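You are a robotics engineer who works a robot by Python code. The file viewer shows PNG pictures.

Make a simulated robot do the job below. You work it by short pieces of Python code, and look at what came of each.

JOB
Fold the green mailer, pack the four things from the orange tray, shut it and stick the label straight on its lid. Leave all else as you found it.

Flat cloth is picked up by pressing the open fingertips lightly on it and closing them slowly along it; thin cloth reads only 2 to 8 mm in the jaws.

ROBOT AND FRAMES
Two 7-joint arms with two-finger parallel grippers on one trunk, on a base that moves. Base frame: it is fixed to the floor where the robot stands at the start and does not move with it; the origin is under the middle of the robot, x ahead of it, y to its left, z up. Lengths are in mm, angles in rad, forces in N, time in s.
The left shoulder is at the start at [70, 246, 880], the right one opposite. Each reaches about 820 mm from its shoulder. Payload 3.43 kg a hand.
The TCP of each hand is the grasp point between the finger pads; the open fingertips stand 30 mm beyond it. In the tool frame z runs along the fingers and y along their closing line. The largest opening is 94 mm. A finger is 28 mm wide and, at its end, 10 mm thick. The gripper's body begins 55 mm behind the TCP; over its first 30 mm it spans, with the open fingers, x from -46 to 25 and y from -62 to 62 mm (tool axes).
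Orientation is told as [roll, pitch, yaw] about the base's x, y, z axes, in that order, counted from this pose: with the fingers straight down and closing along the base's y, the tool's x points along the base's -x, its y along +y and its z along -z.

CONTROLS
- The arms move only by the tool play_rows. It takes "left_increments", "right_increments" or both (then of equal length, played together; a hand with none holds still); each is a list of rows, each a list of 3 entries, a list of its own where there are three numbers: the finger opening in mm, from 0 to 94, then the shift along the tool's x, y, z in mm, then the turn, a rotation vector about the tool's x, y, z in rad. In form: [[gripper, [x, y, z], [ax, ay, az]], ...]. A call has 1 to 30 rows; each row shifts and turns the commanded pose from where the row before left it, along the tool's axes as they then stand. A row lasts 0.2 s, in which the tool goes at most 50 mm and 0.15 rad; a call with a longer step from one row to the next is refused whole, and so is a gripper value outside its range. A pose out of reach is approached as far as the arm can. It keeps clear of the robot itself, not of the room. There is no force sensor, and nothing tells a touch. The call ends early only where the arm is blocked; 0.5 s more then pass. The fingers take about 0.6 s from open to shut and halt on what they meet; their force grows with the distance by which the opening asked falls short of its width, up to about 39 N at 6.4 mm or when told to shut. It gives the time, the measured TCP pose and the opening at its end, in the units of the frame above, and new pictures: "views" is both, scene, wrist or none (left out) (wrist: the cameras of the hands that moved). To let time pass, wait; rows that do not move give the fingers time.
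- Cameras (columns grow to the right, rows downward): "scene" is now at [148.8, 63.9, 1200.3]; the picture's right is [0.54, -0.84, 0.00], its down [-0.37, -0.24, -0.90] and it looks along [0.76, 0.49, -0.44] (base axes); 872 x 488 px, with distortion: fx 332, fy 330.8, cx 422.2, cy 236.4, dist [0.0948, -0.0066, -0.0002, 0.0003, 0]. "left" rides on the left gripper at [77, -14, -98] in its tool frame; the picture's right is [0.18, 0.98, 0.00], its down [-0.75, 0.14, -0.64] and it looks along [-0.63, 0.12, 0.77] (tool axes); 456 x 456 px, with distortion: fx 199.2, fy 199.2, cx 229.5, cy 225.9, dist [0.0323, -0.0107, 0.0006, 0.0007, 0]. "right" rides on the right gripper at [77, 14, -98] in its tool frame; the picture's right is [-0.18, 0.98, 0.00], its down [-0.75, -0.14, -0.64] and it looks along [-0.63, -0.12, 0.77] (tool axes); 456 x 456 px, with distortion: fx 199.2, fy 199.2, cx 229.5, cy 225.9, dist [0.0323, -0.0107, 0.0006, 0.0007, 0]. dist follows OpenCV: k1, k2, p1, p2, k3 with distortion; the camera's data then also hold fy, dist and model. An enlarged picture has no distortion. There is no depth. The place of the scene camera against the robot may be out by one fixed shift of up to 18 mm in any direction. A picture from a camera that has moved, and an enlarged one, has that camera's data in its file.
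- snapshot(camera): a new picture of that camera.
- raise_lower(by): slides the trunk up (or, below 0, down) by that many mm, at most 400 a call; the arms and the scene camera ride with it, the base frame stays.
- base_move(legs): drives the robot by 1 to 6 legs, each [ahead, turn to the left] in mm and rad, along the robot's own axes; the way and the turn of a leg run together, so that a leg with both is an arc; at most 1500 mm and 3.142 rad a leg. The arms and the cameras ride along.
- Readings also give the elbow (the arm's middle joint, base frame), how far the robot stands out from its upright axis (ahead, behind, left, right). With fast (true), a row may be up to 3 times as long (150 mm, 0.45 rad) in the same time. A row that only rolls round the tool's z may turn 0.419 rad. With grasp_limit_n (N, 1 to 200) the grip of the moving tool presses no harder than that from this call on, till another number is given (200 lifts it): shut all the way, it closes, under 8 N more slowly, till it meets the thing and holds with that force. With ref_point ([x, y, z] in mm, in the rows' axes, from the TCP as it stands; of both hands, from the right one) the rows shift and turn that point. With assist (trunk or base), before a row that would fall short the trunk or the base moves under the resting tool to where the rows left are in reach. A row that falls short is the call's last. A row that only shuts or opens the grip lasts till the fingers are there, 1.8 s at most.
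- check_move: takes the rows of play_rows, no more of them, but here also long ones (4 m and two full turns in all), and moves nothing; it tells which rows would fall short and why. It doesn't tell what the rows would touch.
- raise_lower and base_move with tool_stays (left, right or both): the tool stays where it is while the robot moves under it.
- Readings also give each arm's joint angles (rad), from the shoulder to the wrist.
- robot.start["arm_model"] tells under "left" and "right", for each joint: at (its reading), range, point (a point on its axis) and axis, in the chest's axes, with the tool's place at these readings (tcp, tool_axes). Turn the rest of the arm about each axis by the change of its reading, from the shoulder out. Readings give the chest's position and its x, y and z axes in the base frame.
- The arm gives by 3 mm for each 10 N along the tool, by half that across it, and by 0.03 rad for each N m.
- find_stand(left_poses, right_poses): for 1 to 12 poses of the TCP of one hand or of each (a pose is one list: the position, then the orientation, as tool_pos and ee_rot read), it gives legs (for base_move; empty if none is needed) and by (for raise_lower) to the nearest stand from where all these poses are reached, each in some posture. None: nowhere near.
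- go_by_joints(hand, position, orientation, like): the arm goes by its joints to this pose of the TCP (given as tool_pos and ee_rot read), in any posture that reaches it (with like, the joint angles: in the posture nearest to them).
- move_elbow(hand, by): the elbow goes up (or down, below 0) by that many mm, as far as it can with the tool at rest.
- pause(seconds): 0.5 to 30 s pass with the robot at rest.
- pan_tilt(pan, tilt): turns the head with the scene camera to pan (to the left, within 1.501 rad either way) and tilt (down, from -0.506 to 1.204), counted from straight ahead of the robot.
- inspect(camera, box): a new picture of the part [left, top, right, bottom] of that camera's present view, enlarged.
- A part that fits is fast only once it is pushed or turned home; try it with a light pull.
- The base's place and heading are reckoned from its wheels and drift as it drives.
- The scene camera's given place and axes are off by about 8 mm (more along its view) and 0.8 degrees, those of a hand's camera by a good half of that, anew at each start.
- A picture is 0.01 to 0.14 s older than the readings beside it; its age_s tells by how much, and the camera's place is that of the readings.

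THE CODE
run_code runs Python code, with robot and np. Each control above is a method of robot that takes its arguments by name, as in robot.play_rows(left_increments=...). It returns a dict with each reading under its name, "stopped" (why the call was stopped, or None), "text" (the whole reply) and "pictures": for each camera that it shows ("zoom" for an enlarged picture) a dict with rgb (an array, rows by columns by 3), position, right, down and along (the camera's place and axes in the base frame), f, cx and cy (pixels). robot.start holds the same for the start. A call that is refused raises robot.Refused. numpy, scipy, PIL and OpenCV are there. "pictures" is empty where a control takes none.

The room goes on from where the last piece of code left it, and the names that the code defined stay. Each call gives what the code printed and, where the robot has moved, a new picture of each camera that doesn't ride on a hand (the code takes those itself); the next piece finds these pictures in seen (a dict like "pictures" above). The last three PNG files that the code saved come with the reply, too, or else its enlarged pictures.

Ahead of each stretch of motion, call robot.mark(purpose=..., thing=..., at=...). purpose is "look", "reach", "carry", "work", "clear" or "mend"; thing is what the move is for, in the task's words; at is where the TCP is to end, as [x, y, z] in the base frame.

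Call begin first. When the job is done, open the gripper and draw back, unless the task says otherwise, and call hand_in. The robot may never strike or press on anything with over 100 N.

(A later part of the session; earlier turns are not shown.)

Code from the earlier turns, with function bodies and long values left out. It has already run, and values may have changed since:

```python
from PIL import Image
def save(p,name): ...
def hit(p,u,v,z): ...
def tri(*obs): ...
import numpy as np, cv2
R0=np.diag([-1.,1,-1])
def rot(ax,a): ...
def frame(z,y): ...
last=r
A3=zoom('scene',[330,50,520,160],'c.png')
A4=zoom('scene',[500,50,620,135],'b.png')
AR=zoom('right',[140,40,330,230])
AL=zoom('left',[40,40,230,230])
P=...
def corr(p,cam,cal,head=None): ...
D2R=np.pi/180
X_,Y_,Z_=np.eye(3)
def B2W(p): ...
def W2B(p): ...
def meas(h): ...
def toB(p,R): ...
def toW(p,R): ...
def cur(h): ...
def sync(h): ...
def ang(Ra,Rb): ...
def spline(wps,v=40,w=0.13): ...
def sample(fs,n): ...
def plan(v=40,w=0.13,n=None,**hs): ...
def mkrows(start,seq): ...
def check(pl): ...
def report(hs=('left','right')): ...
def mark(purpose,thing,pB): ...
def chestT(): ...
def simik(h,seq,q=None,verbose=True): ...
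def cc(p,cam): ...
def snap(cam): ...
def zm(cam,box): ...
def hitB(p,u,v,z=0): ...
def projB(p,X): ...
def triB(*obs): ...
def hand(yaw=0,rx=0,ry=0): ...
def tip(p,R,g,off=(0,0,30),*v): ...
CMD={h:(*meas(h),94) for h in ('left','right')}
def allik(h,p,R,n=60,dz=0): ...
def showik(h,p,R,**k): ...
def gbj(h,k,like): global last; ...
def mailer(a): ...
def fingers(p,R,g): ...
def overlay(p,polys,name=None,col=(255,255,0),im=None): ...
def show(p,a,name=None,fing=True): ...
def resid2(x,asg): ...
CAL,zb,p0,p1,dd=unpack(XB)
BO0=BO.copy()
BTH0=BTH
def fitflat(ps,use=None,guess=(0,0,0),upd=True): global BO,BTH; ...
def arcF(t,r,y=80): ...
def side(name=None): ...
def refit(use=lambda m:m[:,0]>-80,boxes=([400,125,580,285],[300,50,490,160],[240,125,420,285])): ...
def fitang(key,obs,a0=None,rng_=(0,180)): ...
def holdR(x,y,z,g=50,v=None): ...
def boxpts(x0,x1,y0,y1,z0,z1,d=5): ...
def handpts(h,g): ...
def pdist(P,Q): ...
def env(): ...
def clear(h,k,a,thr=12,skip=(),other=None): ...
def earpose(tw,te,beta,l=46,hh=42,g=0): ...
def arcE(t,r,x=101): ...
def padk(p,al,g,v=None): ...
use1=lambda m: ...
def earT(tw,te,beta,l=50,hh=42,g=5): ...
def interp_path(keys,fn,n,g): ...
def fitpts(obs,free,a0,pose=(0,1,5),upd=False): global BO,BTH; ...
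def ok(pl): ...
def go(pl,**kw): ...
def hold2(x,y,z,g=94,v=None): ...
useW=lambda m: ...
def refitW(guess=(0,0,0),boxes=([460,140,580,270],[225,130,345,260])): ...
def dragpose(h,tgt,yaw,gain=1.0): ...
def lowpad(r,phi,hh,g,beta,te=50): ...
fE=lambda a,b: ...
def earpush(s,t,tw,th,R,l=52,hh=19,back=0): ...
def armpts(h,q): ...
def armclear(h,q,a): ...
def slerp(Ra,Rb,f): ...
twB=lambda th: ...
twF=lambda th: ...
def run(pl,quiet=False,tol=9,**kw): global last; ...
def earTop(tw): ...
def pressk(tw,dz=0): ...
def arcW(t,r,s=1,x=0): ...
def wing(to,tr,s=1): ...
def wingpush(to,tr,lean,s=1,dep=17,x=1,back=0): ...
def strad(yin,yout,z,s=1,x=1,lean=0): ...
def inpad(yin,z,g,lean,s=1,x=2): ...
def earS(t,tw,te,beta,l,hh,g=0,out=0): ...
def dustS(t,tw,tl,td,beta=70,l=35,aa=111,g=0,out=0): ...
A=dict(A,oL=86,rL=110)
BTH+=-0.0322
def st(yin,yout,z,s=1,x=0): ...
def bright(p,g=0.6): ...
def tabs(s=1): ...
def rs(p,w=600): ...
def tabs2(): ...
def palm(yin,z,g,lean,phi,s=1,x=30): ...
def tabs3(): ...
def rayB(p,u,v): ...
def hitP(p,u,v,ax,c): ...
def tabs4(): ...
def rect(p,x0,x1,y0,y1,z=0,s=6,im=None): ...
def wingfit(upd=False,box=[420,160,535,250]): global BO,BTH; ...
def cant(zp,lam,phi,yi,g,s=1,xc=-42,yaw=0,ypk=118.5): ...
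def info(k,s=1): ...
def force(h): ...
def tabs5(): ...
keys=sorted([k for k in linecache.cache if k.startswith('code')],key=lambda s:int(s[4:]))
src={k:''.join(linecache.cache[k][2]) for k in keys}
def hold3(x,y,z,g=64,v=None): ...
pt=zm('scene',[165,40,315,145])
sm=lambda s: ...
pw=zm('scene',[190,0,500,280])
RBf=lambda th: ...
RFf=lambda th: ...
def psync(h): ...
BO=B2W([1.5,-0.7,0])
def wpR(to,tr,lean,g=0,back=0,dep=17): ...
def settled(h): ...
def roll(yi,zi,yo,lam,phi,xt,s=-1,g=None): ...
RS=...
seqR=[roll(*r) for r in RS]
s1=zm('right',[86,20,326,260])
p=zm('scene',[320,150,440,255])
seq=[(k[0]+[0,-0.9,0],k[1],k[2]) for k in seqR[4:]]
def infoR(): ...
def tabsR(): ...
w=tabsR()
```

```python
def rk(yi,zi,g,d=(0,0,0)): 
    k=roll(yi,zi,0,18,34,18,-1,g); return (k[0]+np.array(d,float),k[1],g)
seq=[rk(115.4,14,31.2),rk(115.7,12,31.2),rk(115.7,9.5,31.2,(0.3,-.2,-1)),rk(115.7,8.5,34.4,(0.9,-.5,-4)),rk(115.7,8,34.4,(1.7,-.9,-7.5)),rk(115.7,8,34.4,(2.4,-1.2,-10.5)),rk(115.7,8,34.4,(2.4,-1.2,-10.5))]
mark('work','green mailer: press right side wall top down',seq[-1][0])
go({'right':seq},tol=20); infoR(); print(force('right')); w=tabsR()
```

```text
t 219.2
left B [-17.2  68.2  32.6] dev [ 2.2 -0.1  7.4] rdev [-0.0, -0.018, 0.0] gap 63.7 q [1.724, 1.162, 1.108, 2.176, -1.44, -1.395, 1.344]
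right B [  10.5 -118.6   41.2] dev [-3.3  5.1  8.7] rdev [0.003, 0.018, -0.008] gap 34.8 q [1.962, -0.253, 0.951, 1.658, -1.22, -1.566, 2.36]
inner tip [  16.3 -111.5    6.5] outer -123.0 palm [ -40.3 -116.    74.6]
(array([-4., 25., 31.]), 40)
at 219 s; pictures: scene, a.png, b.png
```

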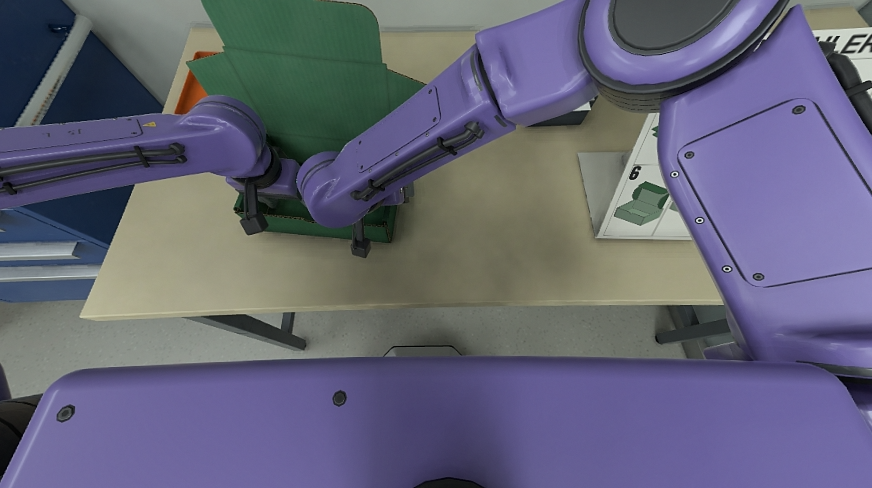

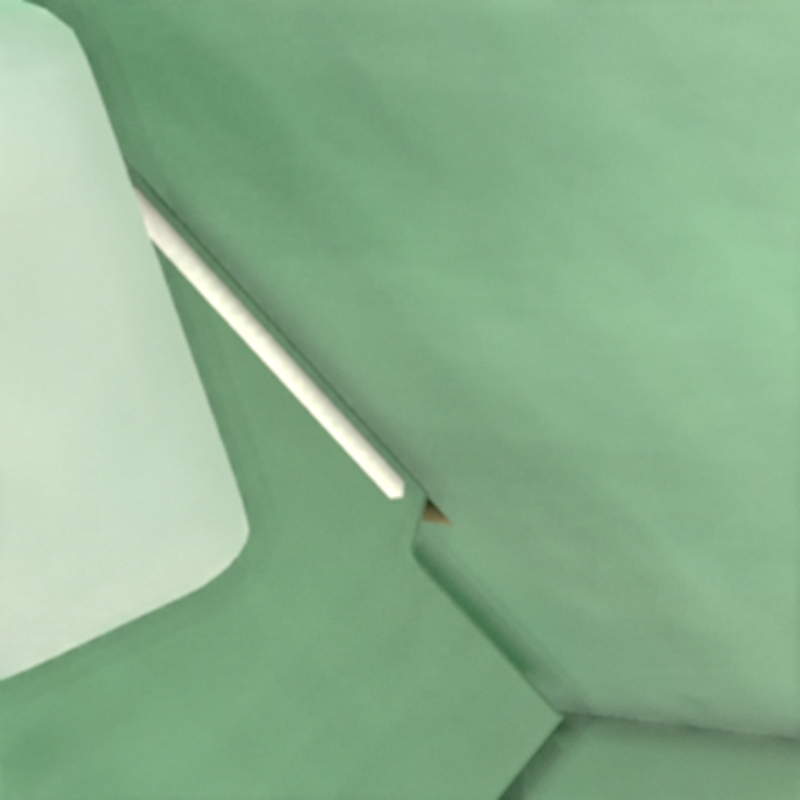

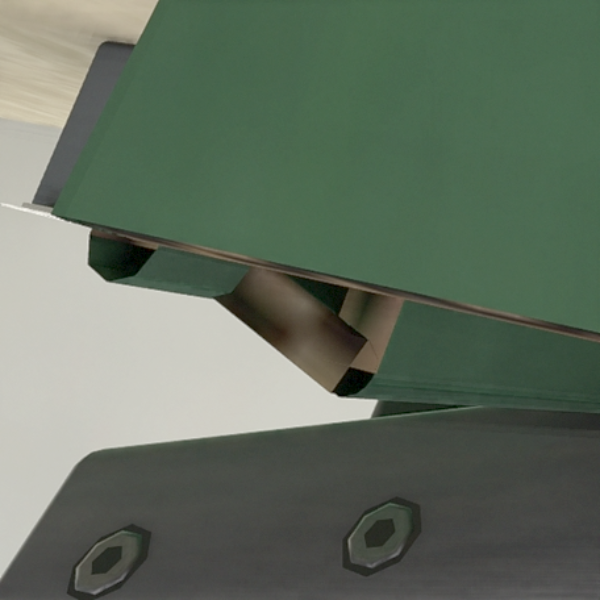

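```python
p,R,g=cur('right')
seq=[(p+[0,-0.6,0],R,31),(p+[0.3,-1.0,-1.2],R,31),(p+[0.6,-1.2,-2.5],R,31)]
go({'right':seq},tol=20); infoR(); print(force('right')); w=tabsR()
```

```text
t 220.1
left B [-17.3  68.2  32.6] dev [ 2.1 -0.   7.4] rdev [-0.0, -0.019, 0.0] gap 63.7 q [1.724, 1.162, 1.108, 2.176, -1.443, -1.393, 1.344]
right B [  10.2 -117.1   42.7] dev [-4.2  7.7 12.7] rdev [0.015, 0.025, -0.007] gap 31.6 q [1.958, -0.244, 0.953, 1.66, -1.225, -1.553, 2.354]
inner tip [  15.7 -111.2    8.5] outer -120.8 palm [ -40.4 -116.    76.8]
(array([-2., 39., 46.]), 61)
at 220 s; pictures: scene, a.png, b.png
```

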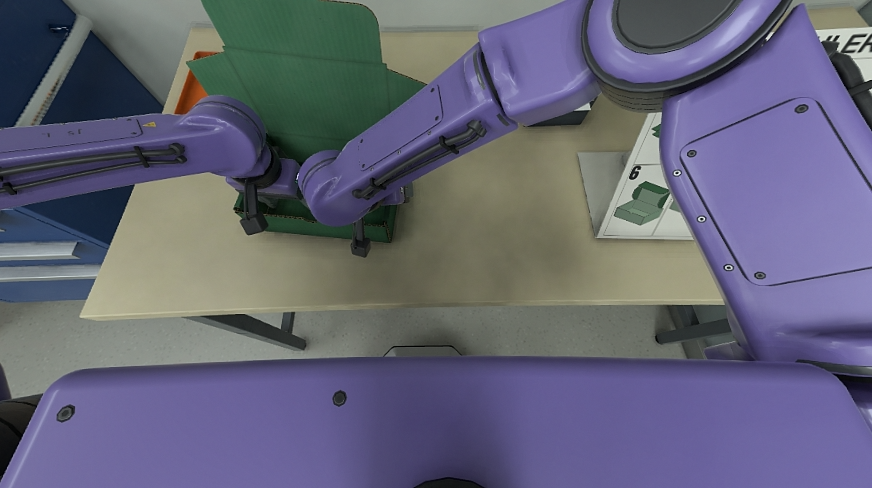

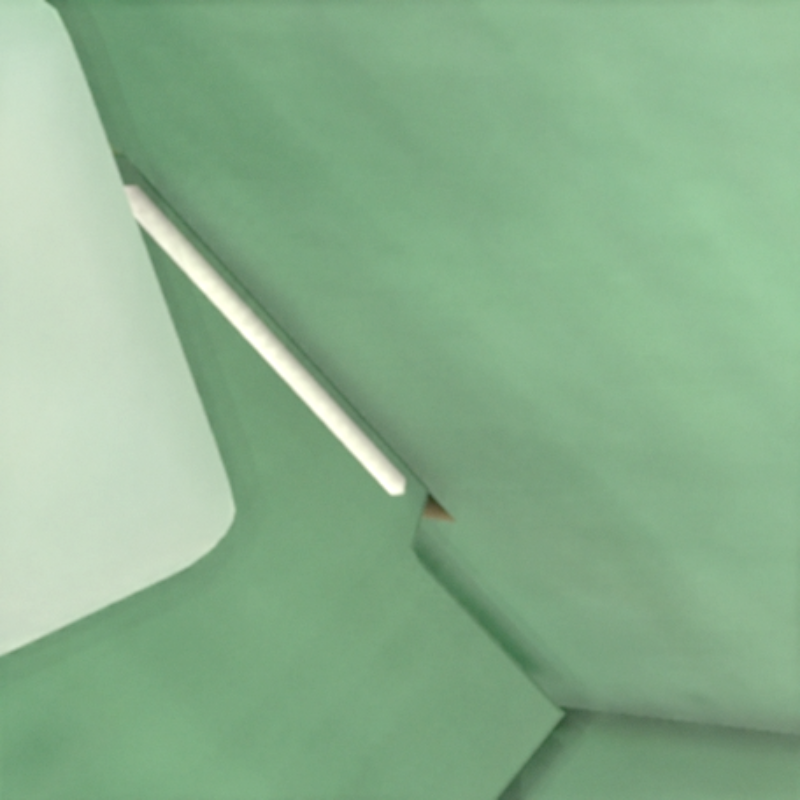

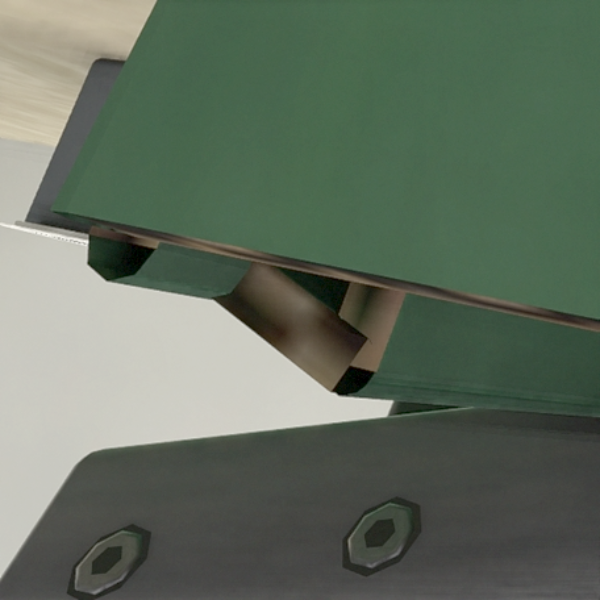

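```python
e=zm('right',[110,220,250,320]); Image.fromarray(rs(e,900)).save('a.png')
w=zm('left',[0,180,60,290]); Image.fromarray(rs(w,800)).save('b.png')
p=zm('scene',[370,195,410,250]); save(bright(p),'c.png')
print(last['chest position'],last['chest axes'],last['robot x, y, heading'])
```

```text
[284.5, 374.4, 1174.8] [[0.9895, 0.1448, 0.0044], [-0.1448, 0.9895, 0.0004], [-0.0043, -0.001, 1.0]] [288.5, 373.9, 0.143]
at 220 s; pictures: a.png, b.png, c.png
```

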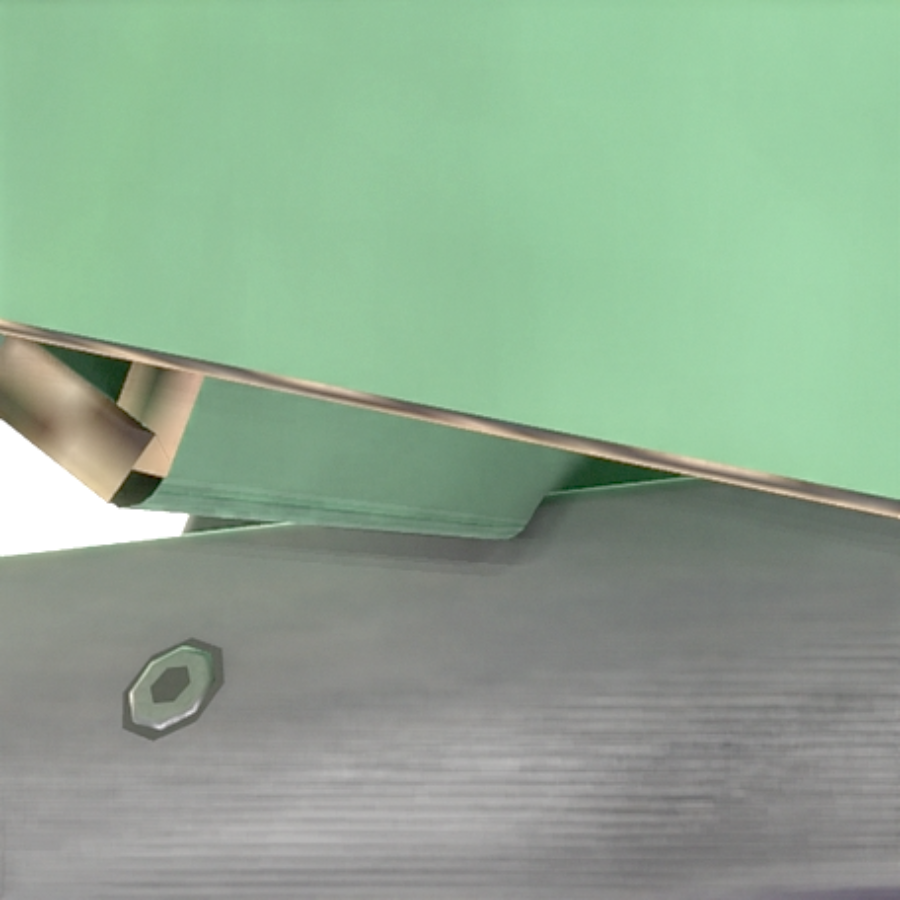

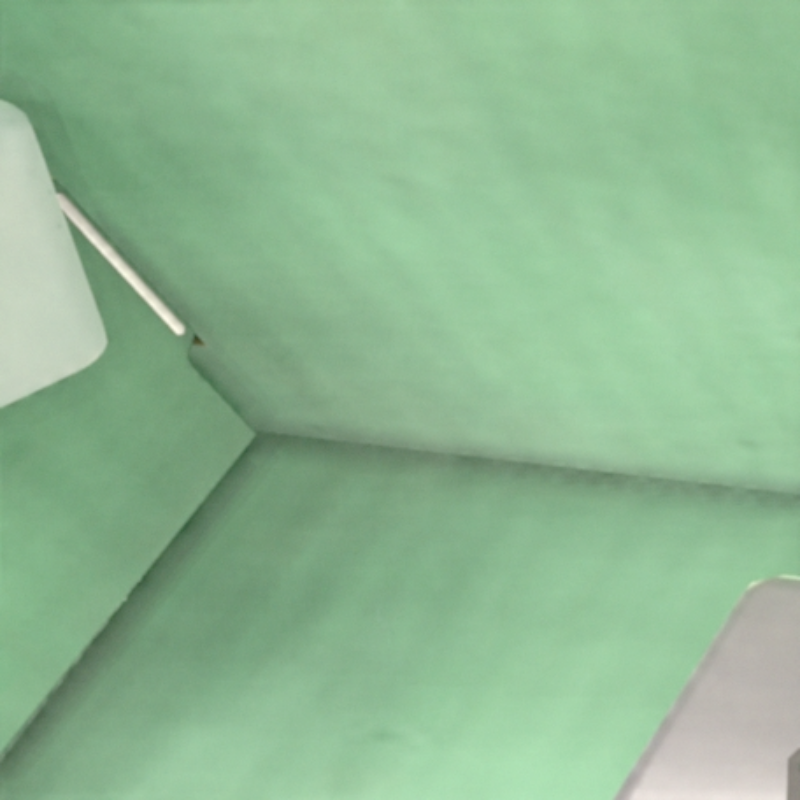

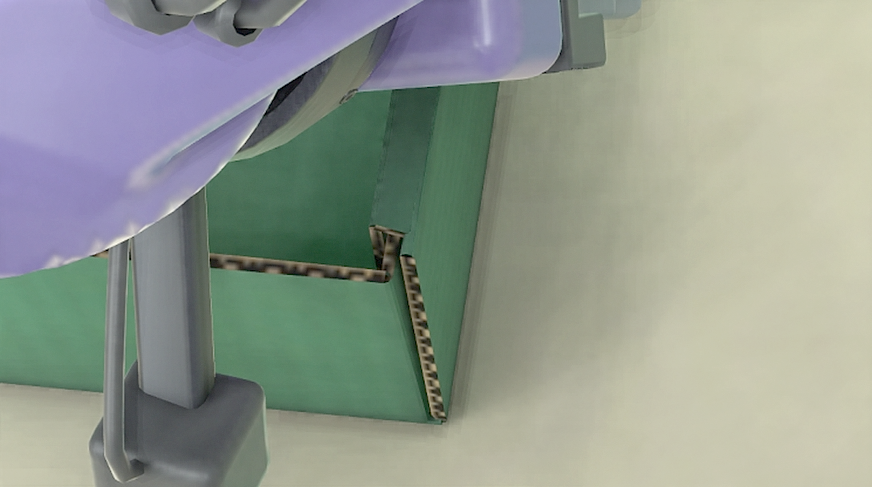

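```python
p,R,g=cur('right'); E=np.array([-40,-116,76.]); Rr=rot(X_,-1.5*D2R); pm=toB(*meas('right'))[0]
d=Rr@(pm-E)-(pm-E); print(d)
k=(p+d+[-1.8,1.6,9],Rr@R,31)
go(plan(right=[k],n=3),tol=20); infoR(); print(force('right')); w=tabsR()
```

```text
[-0.   -0.87  0.04]
t 221.1
left B [-17.1  68.2  32.5] dev [ 2.3 -0.1  7.3] rdev [0.001, -0.014, 0.001] gap 63.7 q [1.728, 1.164, 1.108, 2.18, -1.436, -1.398, 1.347]
right B [  10.2 -117.6   43.2] dev [-2.5  6.5  4.2] rdev [0.02, 0.026, -0.009] gap 32.0 q [1.941, -0.241, 0.967, 1.655, -1.213, -1.602, 2.363]
inner tip [  15.6 -112.2    8.8] outer -121.0 palm [ -40.4 -116.    77.4]
(array([-5., 37., 11.]), 39)
at 221 s; pictures: scene, a.png, b.png
```

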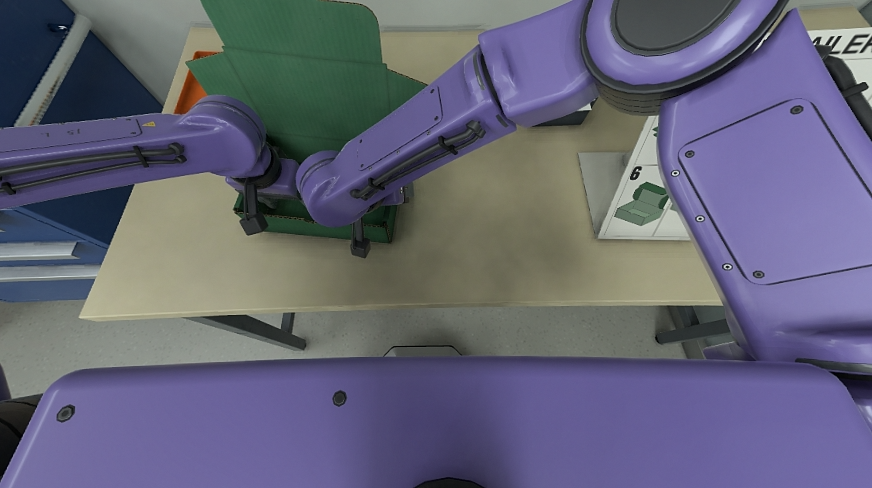

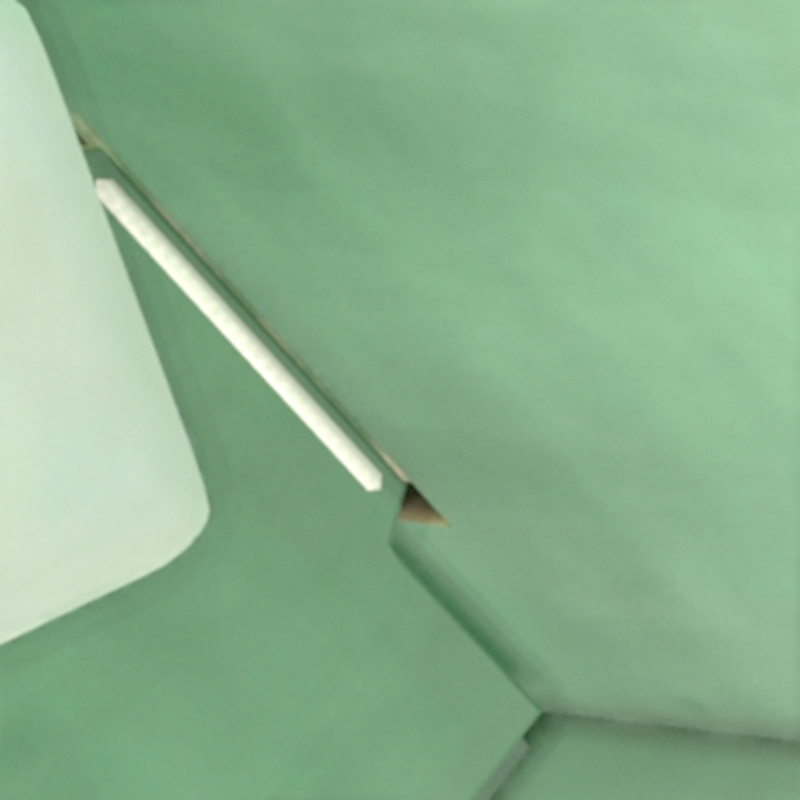

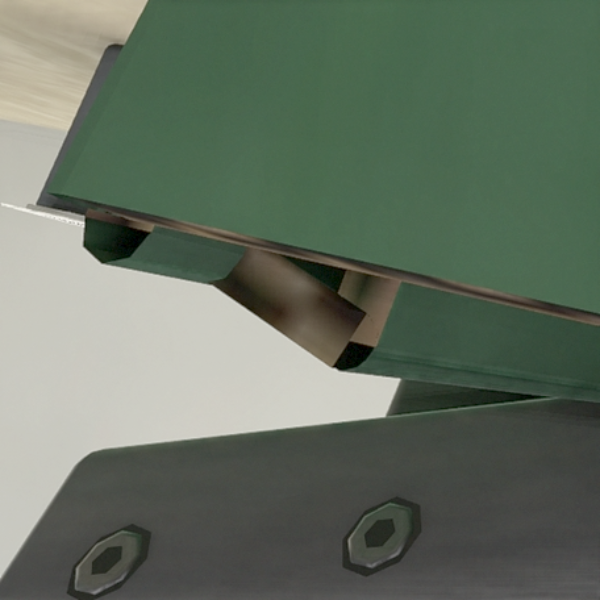

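```python
p,R,g=cur('right')
seq=[(p+[0,-0.6,-0.3],R,34.2),(p+[0.6,-0.8,-3.5],R,34.2),(p+[1.3,-0.8,-7],R,34.2),(p+[1.9,-0.8,-10],R,34.2),(p+[1.9,-0.8,-10],R,34.2)]
go({'right':seq},tol=20); infoR(); print(force('right')); w=tabsR()
```

```text
t 222.2
left B [-17.3  68.2  32.6] dev [ 2.1 -0.   7.4] rdev [-0.0, -0.02, -0.001] gap 63.7 q [1.724, 1.162, 1.108, 2.175, -1.443, -1.393, 1.344]
right B [  10.5 -119.5   39. ] dev [-4.   5.4 10. ] rdev [0.01, 0.023, -0.004] gap 34.8 q [1.923, -0.246, 0.963, 1.639, -1.22, -1.614, 2.36]
inner tip [  16.  -113.     4.1] outer -122.6 palm [ -40.2 -116.    72.5]
(array([-6., 26., 36.]), 44)
at 222 s; pictures: scene, a.png, b.png
```

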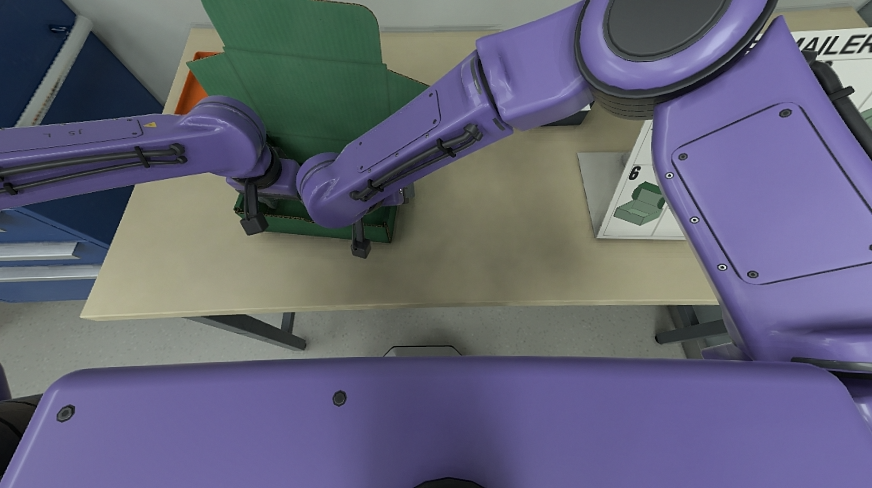

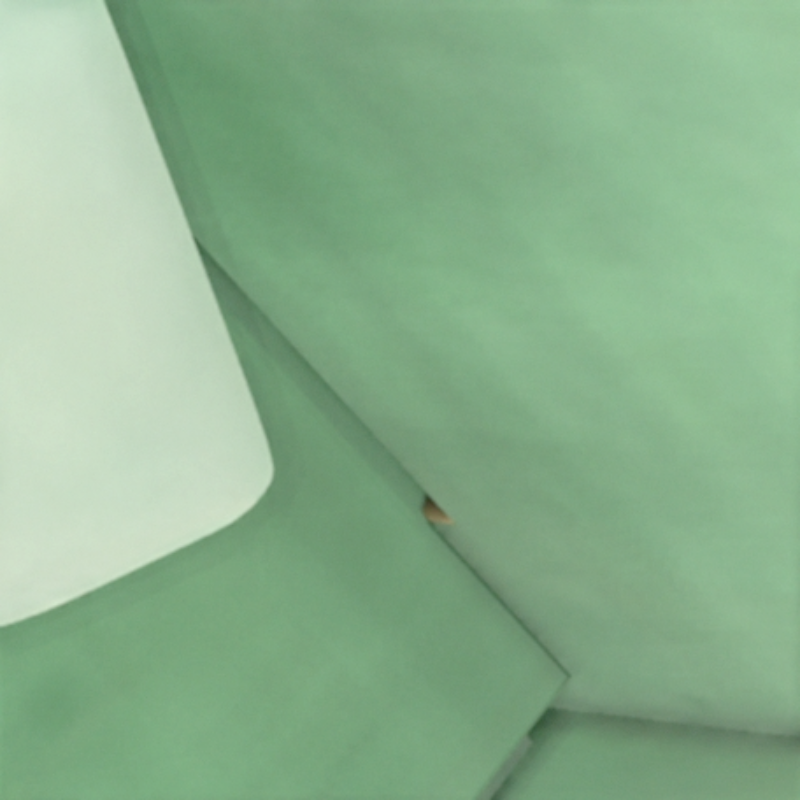

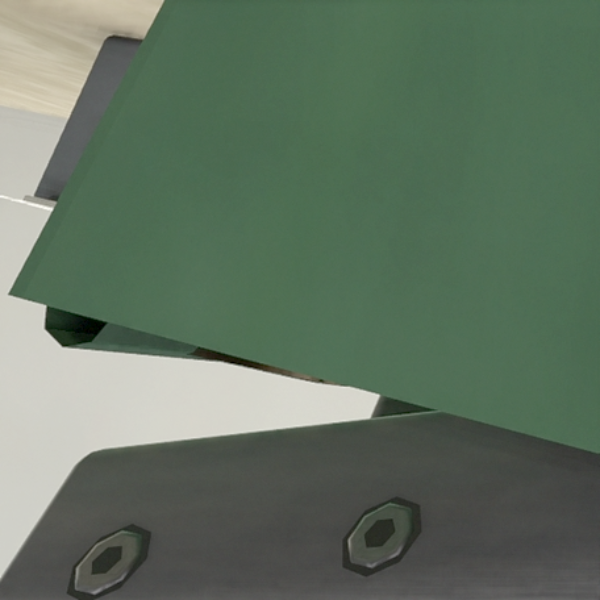

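```python
def W2F(p): return (np.array(p,float)-BO0)@rot(Z_,BTH0)
def F2W(p): return BO0+rot(Z_,BTH0)@np.array(p,float)
def hitF(p,u,v,z): return W2F(hit(p,u,v,BO0[2]+z))
def height(p,top,bot,z0=0.6):
    b=hitF(p,*bot,z0); zs=np.arange(0,70,0.25); e=[np.linalg.norm(hitF(p,*top,z)[:2]-b[:2]) for z in zs]; return zs[np.argmin(e)],round(min(e),1)
print('check',height(pt,(279,383),(291,397)),height(pt,(407,349),(415,365)))
print('filter',height(pt,(529,385),(535,402)),height(pt,(456,325),(463,341)))
print('tiles',height(pt,(348,147),(359,168)))
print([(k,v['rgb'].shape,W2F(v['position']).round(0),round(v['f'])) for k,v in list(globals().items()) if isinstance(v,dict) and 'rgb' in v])
print(src['code19'][:1200])
```

```text
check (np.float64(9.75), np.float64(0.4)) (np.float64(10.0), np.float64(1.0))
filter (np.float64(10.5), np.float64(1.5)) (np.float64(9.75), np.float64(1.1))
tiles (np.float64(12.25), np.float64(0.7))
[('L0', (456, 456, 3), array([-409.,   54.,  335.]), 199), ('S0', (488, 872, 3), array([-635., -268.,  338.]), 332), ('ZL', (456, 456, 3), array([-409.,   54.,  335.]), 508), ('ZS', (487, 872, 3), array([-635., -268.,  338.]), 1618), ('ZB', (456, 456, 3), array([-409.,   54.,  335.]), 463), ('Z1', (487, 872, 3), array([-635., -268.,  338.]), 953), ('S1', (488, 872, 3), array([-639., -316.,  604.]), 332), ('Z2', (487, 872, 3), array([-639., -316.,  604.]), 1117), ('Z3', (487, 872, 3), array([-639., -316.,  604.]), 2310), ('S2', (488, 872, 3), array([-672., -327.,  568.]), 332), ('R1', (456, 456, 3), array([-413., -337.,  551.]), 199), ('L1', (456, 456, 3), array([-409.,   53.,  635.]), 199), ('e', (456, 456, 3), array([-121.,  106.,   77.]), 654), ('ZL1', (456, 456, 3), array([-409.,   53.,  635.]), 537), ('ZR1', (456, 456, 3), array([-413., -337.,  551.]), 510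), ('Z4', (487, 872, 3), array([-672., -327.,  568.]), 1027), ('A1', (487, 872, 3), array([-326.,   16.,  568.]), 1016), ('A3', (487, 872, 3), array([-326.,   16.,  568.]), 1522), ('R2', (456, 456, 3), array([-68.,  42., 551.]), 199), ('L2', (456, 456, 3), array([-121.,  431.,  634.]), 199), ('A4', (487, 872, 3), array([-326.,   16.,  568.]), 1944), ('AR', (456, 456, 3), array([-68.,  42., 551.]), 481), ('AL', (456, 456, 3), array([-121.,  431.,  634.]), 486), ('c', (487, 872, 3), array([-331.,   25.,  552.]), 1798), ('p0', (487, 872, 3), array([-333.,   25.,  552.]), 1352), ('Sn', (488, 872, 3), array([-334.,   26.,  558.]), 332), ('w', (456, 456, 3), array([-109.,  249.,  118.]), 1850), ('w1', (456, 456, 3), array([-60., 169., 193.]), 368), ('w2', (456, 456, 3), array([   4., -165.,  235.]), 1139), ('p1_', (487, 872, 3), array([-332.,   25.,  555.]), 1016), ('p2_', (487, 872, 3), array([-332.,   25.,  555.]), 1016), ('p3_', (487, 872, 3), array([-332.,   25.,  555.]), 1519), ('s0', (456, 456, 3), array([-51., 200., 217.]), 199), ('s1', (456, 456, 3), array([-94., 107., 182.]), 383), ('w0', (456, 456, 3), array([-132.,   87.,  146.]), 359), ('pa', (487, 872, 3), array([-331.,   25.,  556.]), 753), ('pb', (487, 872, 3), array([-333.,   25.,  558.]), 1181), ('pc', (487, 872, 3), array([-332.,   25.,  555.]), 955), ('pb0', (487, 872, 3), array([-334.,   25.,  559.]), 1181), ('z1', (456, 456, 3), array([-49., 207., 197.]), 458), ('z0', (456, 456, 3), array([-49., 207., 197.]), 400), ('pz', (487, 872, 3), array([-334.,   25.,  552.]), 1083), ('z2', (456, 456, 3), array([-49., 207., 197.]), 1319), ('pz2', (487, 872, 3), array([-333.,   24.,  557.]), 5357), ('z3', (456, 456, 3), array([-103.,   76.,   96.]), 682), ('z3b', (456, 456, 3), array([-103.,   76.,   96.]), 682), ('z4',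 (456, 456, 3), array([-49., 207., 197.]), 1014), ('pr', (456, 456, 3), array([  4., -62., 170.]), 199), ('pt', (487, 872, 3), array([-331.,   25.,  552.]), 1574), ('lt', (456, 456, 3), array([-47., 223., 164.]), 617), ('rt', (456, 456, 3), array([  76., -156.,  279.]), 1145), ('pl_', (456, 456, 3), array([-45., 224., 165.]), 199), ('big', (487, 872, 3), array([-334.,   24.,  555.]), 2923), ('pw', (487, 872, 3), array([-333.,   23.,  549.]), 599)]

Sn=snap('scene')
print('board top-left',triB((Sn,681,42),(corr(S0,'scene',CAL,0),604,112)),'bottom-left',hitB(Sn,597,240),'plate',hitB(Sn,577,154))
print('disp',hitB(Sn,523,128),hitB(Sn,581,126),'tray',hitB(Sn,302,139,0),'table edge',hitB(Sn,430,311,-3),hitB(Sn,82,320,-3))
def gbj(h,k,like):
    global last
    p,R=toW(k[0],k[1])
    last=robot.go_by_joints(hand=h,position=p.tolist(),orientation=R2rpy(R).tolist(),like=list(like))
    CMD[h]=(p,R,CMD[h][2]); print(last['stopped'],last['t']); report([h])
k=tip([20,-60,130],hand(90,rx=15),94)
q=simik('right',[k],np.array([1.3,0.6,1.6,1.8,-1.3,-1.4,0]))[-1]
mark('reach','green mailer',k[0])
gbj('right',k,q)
at 222 s; pictures: none, as the robot has not moved
```

```python
Image.fromarray(np.hstack([AL['rgb'],AR['rgb']])).save('a.png'); save(A4,'b.png'); save(A3,'c.png')
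print([k for k in keys if 'AL=' in src[k] or 'A4=' in src[k] or 'CAL=' in src[k]]); print(CAL)
```

```text
['code13']
{'scene': array([-5.75,  2.61,  3.3 ,  0.  ,  0.01,  0.01]), 'left': array([-1.79, -0.24, -1.43, -0.  , -0.  ,  0.  ]), 'right': array([ 1.85, -1.12,  3.76,  0.01,  0.  , -0.  ]), 'shift': array([-4.56,  3.87, -7.76])}
at 222 s; pictures: a.png, b.png, c.png
```

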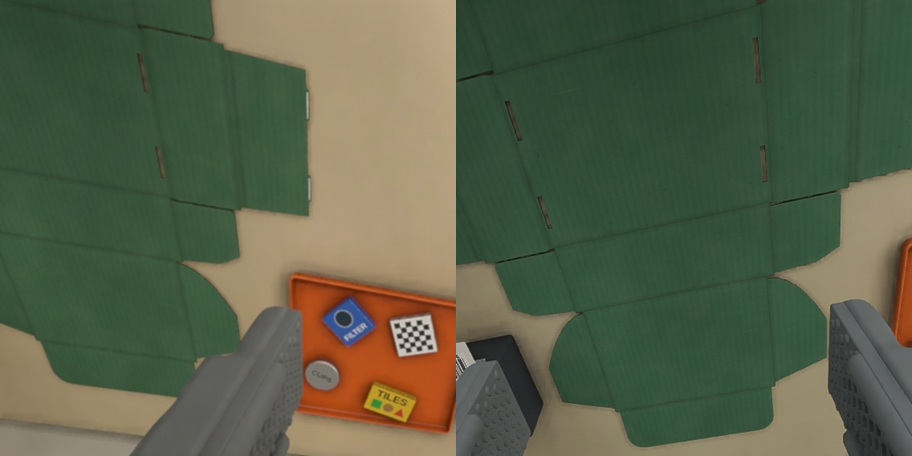

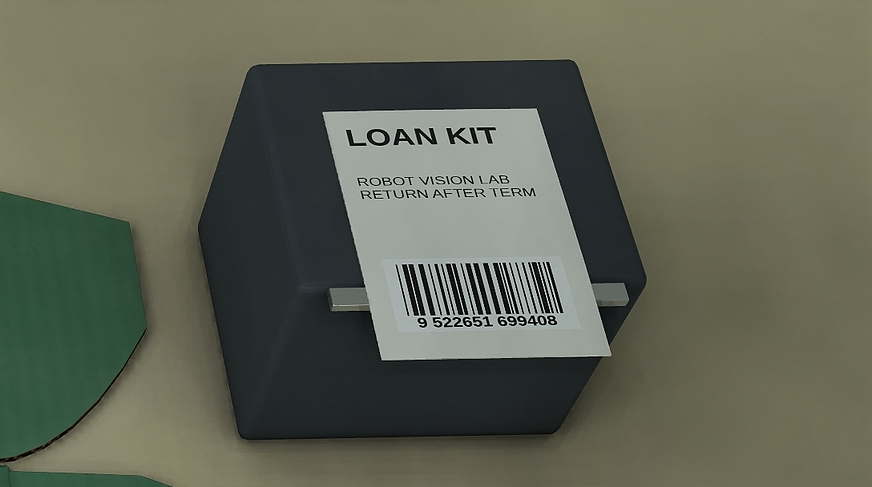

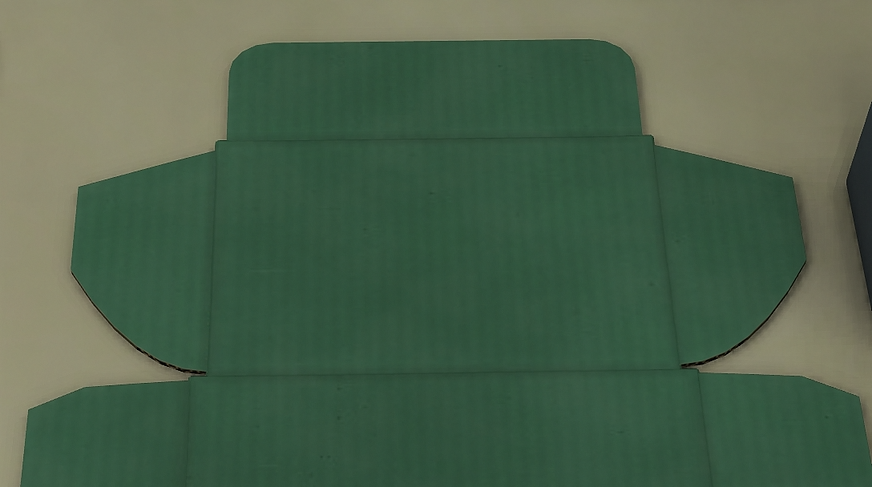

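```python
print(src['code13'][:500])
ALc=corr(AL,'left',CAL,0.143); A4c=corr(A4,'scene',CAL,0.143); ARc=corr(AR,'right',CAL,0.143)
def triF(*obs):
    X,e=tri(*obs); return W2F(X).round(1),np.round(e,1)
crop=cv2.resize(AL['rgb'][270:440,280:450],None,fx=5,fy=5,interpolation=cv2.INTER_CUBIC); Image.fromarray(crop).save('a.png')
for a_,b_ in (((407,349),(388,319)),((279,383),(429,313)),((266,294),(437,351)),((390,264),(396,357)),((456,325),(376,328)),((529,385),(349,298)),((348,147),(417,392)),((391,85),(411,422))):
    print(triF((pt,*a_),(ALc,*b_)),hitF(pt,*a_,14).round(1),hitF(ALc,*b_,14).round(1))
```

```text
R2=robot.snapshot(camera='right')['pictures']['right']; L2=robot.snapshot(camera='left')['pictures']['left']
Image.fromarray(np.hstack([L2['rgb'],R2['rgb']])).save('a.png')
A4=zoom('scene',[500,50,620,135],'b.png')
AR=zoom('right',[140,40,330,230]); AL=zoom('left',[40,40,230,230])
Image.fromarray(np.hstack([AL['rgb'],AR['rgb']])).save('c.png')

(array([184.9, 386.4,  16.1]), array([2.8, 2.8])) [190.2 387.2  14. ] [183.3 387.7  14. ]
(array([168.5, 440.3,  13.6]), array([3.2, 3.2])) [171.7 439.2  14. ] [165.3 441.8  14. ]
(array([224.5, 459.9,  11. ]), array([2.2, 2.2])) [224.  457.1  14. ] [220.7 460.8  14. ]
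(array([239.3, 403.8,  15.8]), array([0.2, 0.2])) [241.4 405.   14. ] [240.1 403.8  14. ]
(array([203.6, 370.7,  11. ]), array([2.8, 2.8])) [203.9 368.1  14. ] [199.4 372.4  14. ]
(array([166.4, 332. ,  11.8]), array([3.6, 3.6])) [168.5 329.8  14. ] [162.  334.3  14. ]
(array([299.3, 436.6,  20.1]), array([8.1, 8.1])) [317.1 440.1  14. ] [295.1 440.8  14. ]
(array([365.9, 436.1,   4.3]), array([4.4, 4.4])) [359.4 428.3  14. ] [353.6 438.   14. ]
at 222 s; pictures: a.png
```

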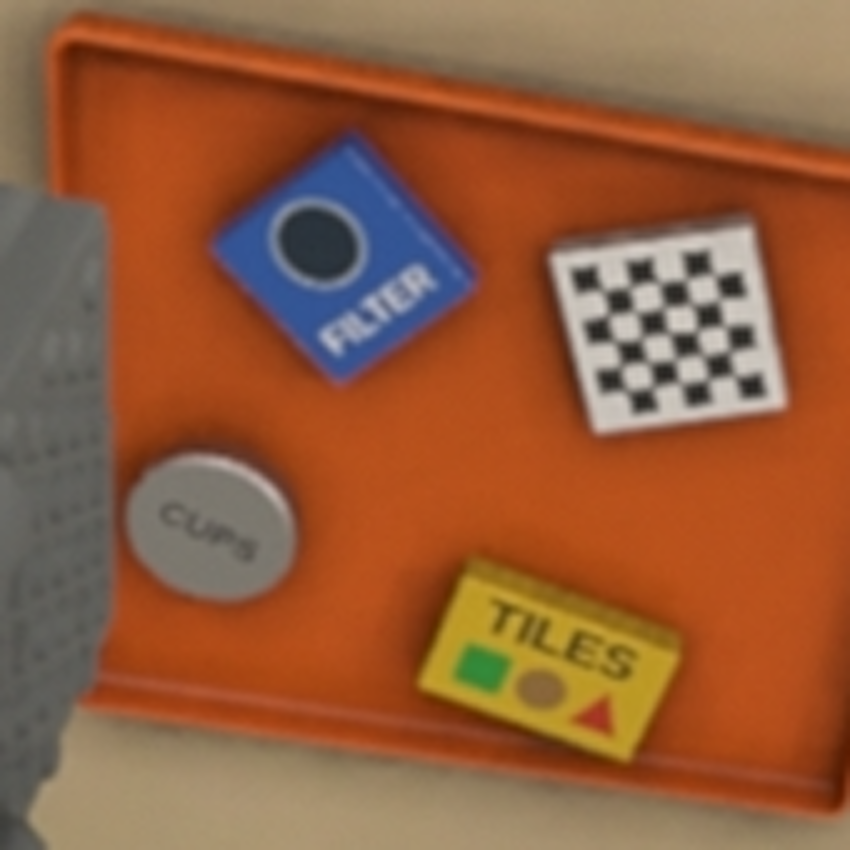

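```python
def rigid(k,tgt,yaw):
    O=F2W([*tgt,0.]); th=BTH0+yaw*D2R
    return (W2B(np.r_[O[:2],BO[2]]+rot(Z_,th)@k[0]),rot(Z_,th-BTH)@k[1],k[2])
p,R,g=cur('right'); pm=toB(*meas('right'))[0]
kr0=(pm+[1.2,-2.6,-1.5],R,33); cl=cur('left'); kl0=(cl[0]+[1,0,2],cl[1],64)
f0=W2F(BO)[:2]; y0=(BTH-BTH0)/D2R; tg=np.array([96,35.]); n=13
ss=[sm(i/n) for i in range(1,n+1)]
pl={'left':[kl0,kl0]+[rigid(kl0,f0+(tg-f0)*s,y0*(1-s)) for s in ss],'right':[((p+kr0[0])/2,R,34.2),(kr0[0],R,31.2)]+[rigid((kr0[0],R,31.2),f0+(tg-f0)*s,y0*(1-s)) for s in ss]}
Q=simik('right',pl['right']); simik('left',pl['left']); print([armclear('right',q,dict(lid=-90,B=90))[1] for q in Q[::3]],[min(pdist(armpts('right',q)[0],env()['board'])-48,999).round() for q in Q[::3]])
mark('carry','green mailer: slide clear of the tray',pl['right'][-1][0])
go(pl,tol=12)
pw=zm('scene',[250,20,560,240]); save(bright(pw),'a.png')
```

```text
right maxerr 0.001 maxstep 0.05 q [ 1.92  0.22  0.81  1.73 -1.64 -1.33  1.94] elbowB [ -48. -469.  392.]
left maxerr 0.001 maxstep 0.06 q [ 1.65  0.52  1.2   1.65 -1.26 -1.4   1.56] elbowB [-128.  178.  323.]
[154, 146, 121, 104, 98] [np.float64(215.0), np.float64(206.0), np.float64(184.0), np.float64(157.0), np.float64(133.0)]
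left 15 left hand would fall short: row 10, 11, 12, 13, 14, 15 (row 10: the arm would meet the other arm; short by 11.0 mm and 0.0 rad; another posture of the arm reaches the last pose; with assist the robot looks for a place from which the rows are in reach)
Traceback (most recent call last):
  File "code164", line 11, in <module>
    go(pl,tol=12)
    ~~^^^^^^^^^^^
  File "code49", line 12, in go
    if not ok(pl): raise RuntimeError('not run')
                   ^^^^^^^^^^^^^^^^^^^^^^^^^^^^^
RuntimeError: not run
at 222 s; pictures: scene
```

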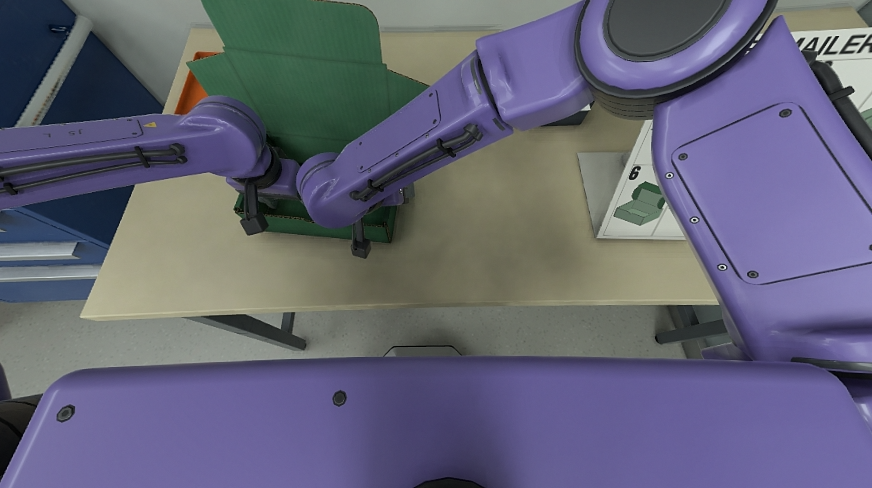

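```python
def ok(pl):
    N=len(next(iter(pl.values()))); idx=range(N) if N<=30 else [int(round(i)) for i in np.linspace(0,N-1,30)]
    t=robot.check_move(**{h+'_increments':mkrows(CMD[h],[seq[i] for i in idx]) for h,seq in pl.items()})['text']
    good='short' not in t and 'every row' in t
    if not good: print(N,t)
    return good
mark('carry','green mailer: slide clear of the tray',pl['right'][-1][0])
go(pl,tol=12)
pw=zm('scene',[250,20,560,240]); save(bright(pw),'a.png')
```

```text
t 225.7
left B [ 89.3 -70.9  31.4] dev [-3.6 -0.2  4.2] rdev [0.001, -0.005, 0.0] gap 64.3 q [1.653, 0.518, 1.201, 1.67, -1.271, -1.396, 1.581]
right B [ 140.5 -250.4   43.2] dev [-4.9  5.7  5.7] rdev [0.011, 0.004, -0.007] gap 31.7 q [1.923, 0.215, 0.822, 1.742, -1.625, -1.333, 1.957]
at 226 s; pictures: scene, a.png
```

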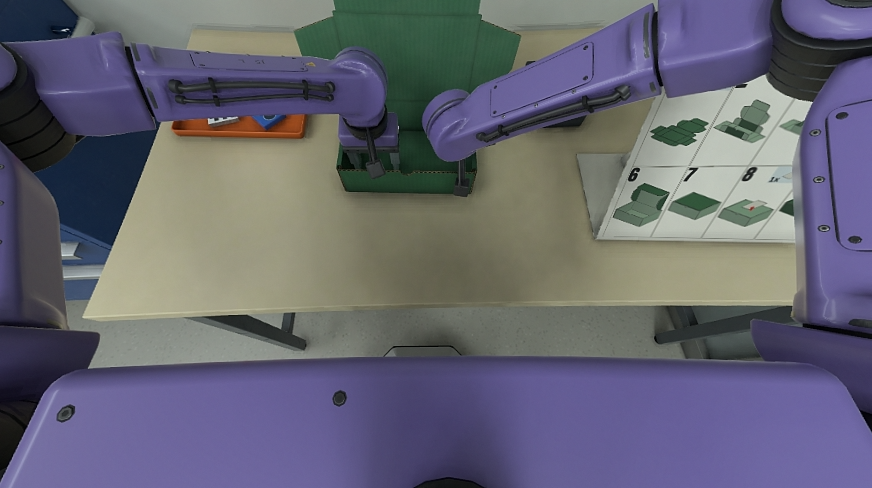

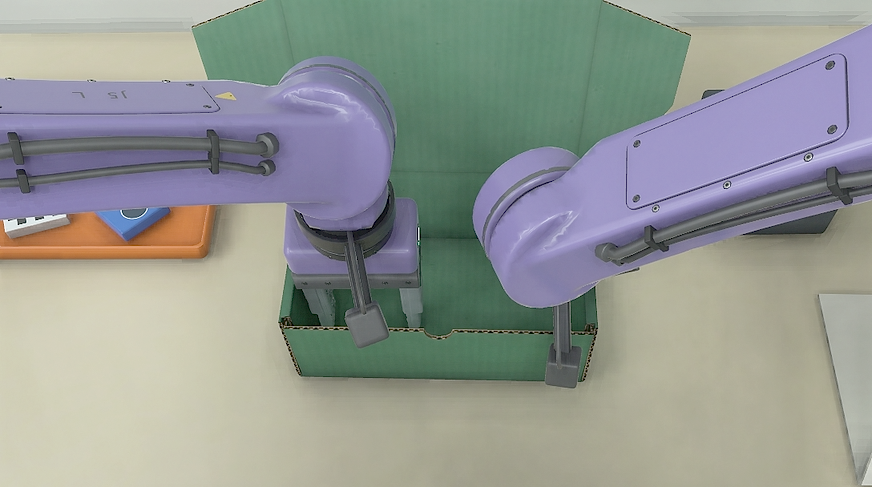

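```python
s3=open('/workdir/lib3.py').read()
s3=s3.replace("def add(n,T,pts): P[n]=np.array([(T@[x,y,0,1])[:3] for x,y in pts])","def add(n,T,pts): P[n]=np.array([(T@[x-1.7*np.sign(x)*(abs(x)>78),y,0,1])[:3] for x,y in pts])").replace('H([79*s,0,zc]','H([77.3*s,0,zc]').replace('H([155,0,zc]','H([153.3,0,zc]').replace('H([307,0,zc]','H([305.3,0,zc]').replace('(-74,205.1*t),(-74,280.4*t),(74,280.4*t),(74,205.1*t)','(-72.5,205.1*t),(-72.5,280.4*t),(72.5,280.4*t),(72.5,205.1*t)')
open('/workdir/lib3.py','w').write(s3); exec(compile(s3.split('def fingers')[0],'lib3b','exec'))
BO=np.r_[F2W([93,37,0])[:2],BO[2]]; BTH=BTH0
A.update(F=85,B=86,eFR=90,eBR=90,eFL=90,eBL=90,lid=0,dL=0,dR=0,T=0)
pu=zm('scene',[280,0,540,110]); save(bright(pu),'b.png')
obs=[(pw,'F',2,(281,324)),(pw,'F',1,(595,330)),(pw,'base',3,(300,374)),(pw,'base',0,(586,381)),(pw,'dL',4,(192,26)),(pw,'dR',4,(690,36))]
M,a,t=fitpts(obs,['F','lid','dL','dR'],A,upd=True); print(W2F(BO),(BTH-BTH0)/D2R); report()
show(bright(pw),A,'a.png')
```

```text
pose [-0.5  0.7  0.   0.   0.  -4.3] {'F': 87.7, 'lid': 0.4, 'dL': -0.9, 'dR': -0.6} res [1.1 0.7 0.7 3.2 0.5 0.1]
[92.52 37.68  0.5 ] -2.4706199978796324
left B [-21.3  64.9  31.4] dev [-3.6  0.1  4.2] rdev [0.0, -0.005, 0.0] gap 64.3 q [1.653, 0.518, 1.201, 1.67, -1.271, -1.396, 1.581]
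right B [  16.1 -117.9   43.2] dev [-4.4  6.   5.7] rdev [0.011, 0.003, -0.007] gap 31.7 q [1.923, 0.215, 0.822, 1.742, -1.625, -1.333, 1.957]
at 226 s; pictures: b.png, a.png
```

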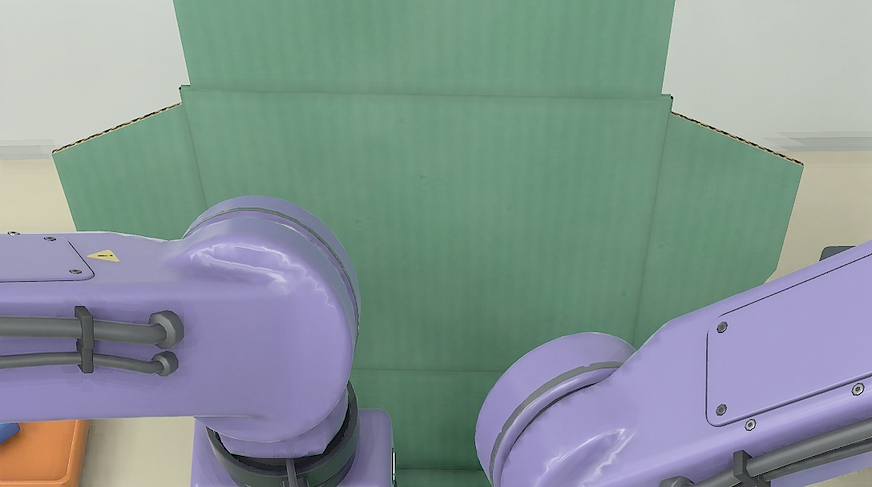

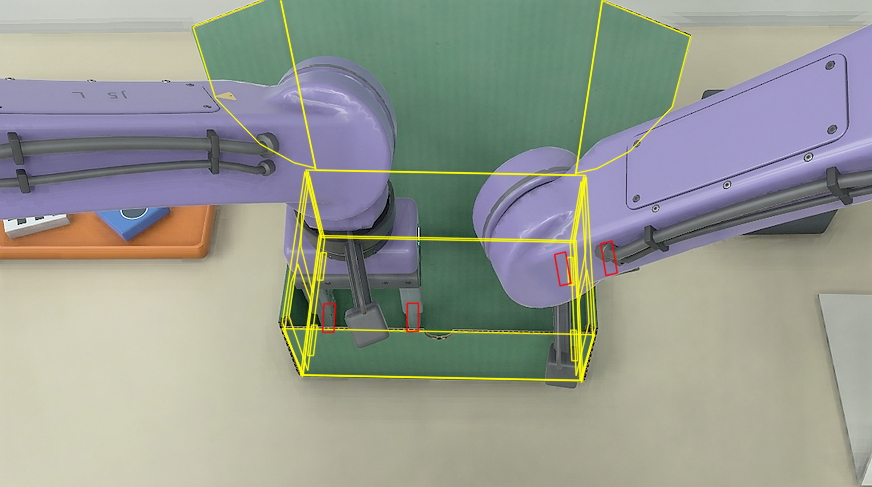

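```python
def kF(k):
    p=W2B(F2W(k[0])); return (p,rot(Z_,BTH0-BTH)@k[1],*k[2:])
def itemR(yaw,tilt): return rot(Z_,yaw*D2R)@rot(Y_,-tilt*D2R)@R0
def grasp(c,yaw,tilt,g,zc,off=0,v=None):
    """near fingertip corner at height zc, 'off' mm beyond the point c along the finger's width"""
    R=itemR(yaw,tilt); u=rot(Z_,yaw*D2R)@X_
    return kF((np.r_[np.array(c[:2],float)+off*u[:2],zc]-R@[13,0,30],R,g,*([v] if v else [])))
def dustS(t,tw,tl,td,beta=70,l=35,aa=111,g=0,out=0):
    tw,tl,td,b=tw*D2R,tl*D2R,td*D2R,beta*D2R
    hinge=np.array([77.3,111*t,-1.2])+76*np.array([np.cos(tw),0,np.sin(tw)])
    w=np.array([np.cos(tw+tl),0,np.sin(tw+tl)]); n=np.array([-np.sin(tw+tl),0,np.cos(tw+tl)])
    r=np.cos(td)*t*Y_+np.sin(td)*n; ne=np.cos(td)*n-np.sin(td)*t*Y_; u=np.cos(b)*r+np.sin(b)*w
    return (hinge+aa*w+l*r+u*(30+out),frame(-u,-t*ne),g)
cl=cur('left'); cr=cur('right'); pm=toB(*meas('right'))[0]
kc=grasp((205,422),17,18,68,50,-6)
wl=[(cl[0]+[0,-4,35],cl[1],56,22),tip([-20,75,100],hand(2,ry=-10),56),tip([5,200,118],hand(8,ry=-14),62),tip([70,335,90],hand(16,ry=-17),68),kc]
kp=dustS(-1,86,0,0,80,45,111,30,48)
wr=[(pm+[1.5,-3,1]-cr[1][:,2]*6,cr[1],52,8),(pm+[1.5,-3,8]-cr[1][:,2]*50,cr[1],58,22),tip([-22,-112,108],hand(10,rx=-6,ry=-22),50),tip([5,-140,190],hand(50,rx=3,ry=-8),36),tip([50,-158,240],hand(80,rx=9,ry=0),30),kp]
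pl=plan(left=wl,right=wr,v=42,w=0.14); print(len(pl['left']),ok(pl))
Q=simik('right',pl['right']); QL=simik('left',pl['left'])
for a,b,q,ql in zip(pl['left'],pl['right'],Q,QL): print(clear('left',a,A,thr=8),clear('right',b,A,thr=8,other=a),armclear('right',q,A),armclear('left',ql,A))
```

```text
17 True
right maxerr 0.001 maxstep 0.35 q [ 1.85  0.32  1.43  0.82 -0.44 -2.09 -0.3 ] elbowB [-191. -343.  392.]
left maxerr 0.001 maxstep 0.11 q [ 1.67  0.91  1.26  1.22 -1.26 -1.32  1.03] elbowB [-288.  423.  325.]
['f+/base 7', 'f+/eFL 7', 'f+/iL 4', 'f-/base 7'] ['f+/table 4', 'f+/base 1', 'f+/eBR 6', 'f+/oR 7', 'f+/iR 3', 'body/eFR 3', 'body/oR 1', 'body/iR 1', 'cam/F 0', 'cam/eFR 0', 'cam/oR 3', 'cam/iR 7', 'otherhand 24'] ('board', 125) ('lid', 88)
['f+/iL 6'] ['f+/base 8', 'body/oR 8', 'body/iR 6', 'cam/F 3', 'otherhand 24'] ('board', 130) ('T', 89)
['f+/iL 6'] [] ('board', 141) ('T', 94)
[] [] ('board', 154) ('T', 103)
[] [] ('board', 156) ('T', 109)
[] [] ('board', 156) ('T', 111)
[] [] ('T', 150) ('T', 113)
[] [] ('T', 144) ('T', 119)
[] [] ('T', 138) ('T', 129)
[] [] ('T', 132) ('T', 139)
[] [] ('T', 129) ('dL', 145)
[] [] ('T', 130) ('dL', 146)
[] [] ('T', 137) ('dL', 149)
[] [] ('board', 140) ('dL', 155)
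[] [] ('board', 138) ('dL', 159)
[] [] ('board', 130) ('dL', 160)
[] [] ('board', 115) ('dL', 160)
at 226 s; pictures: scene
```

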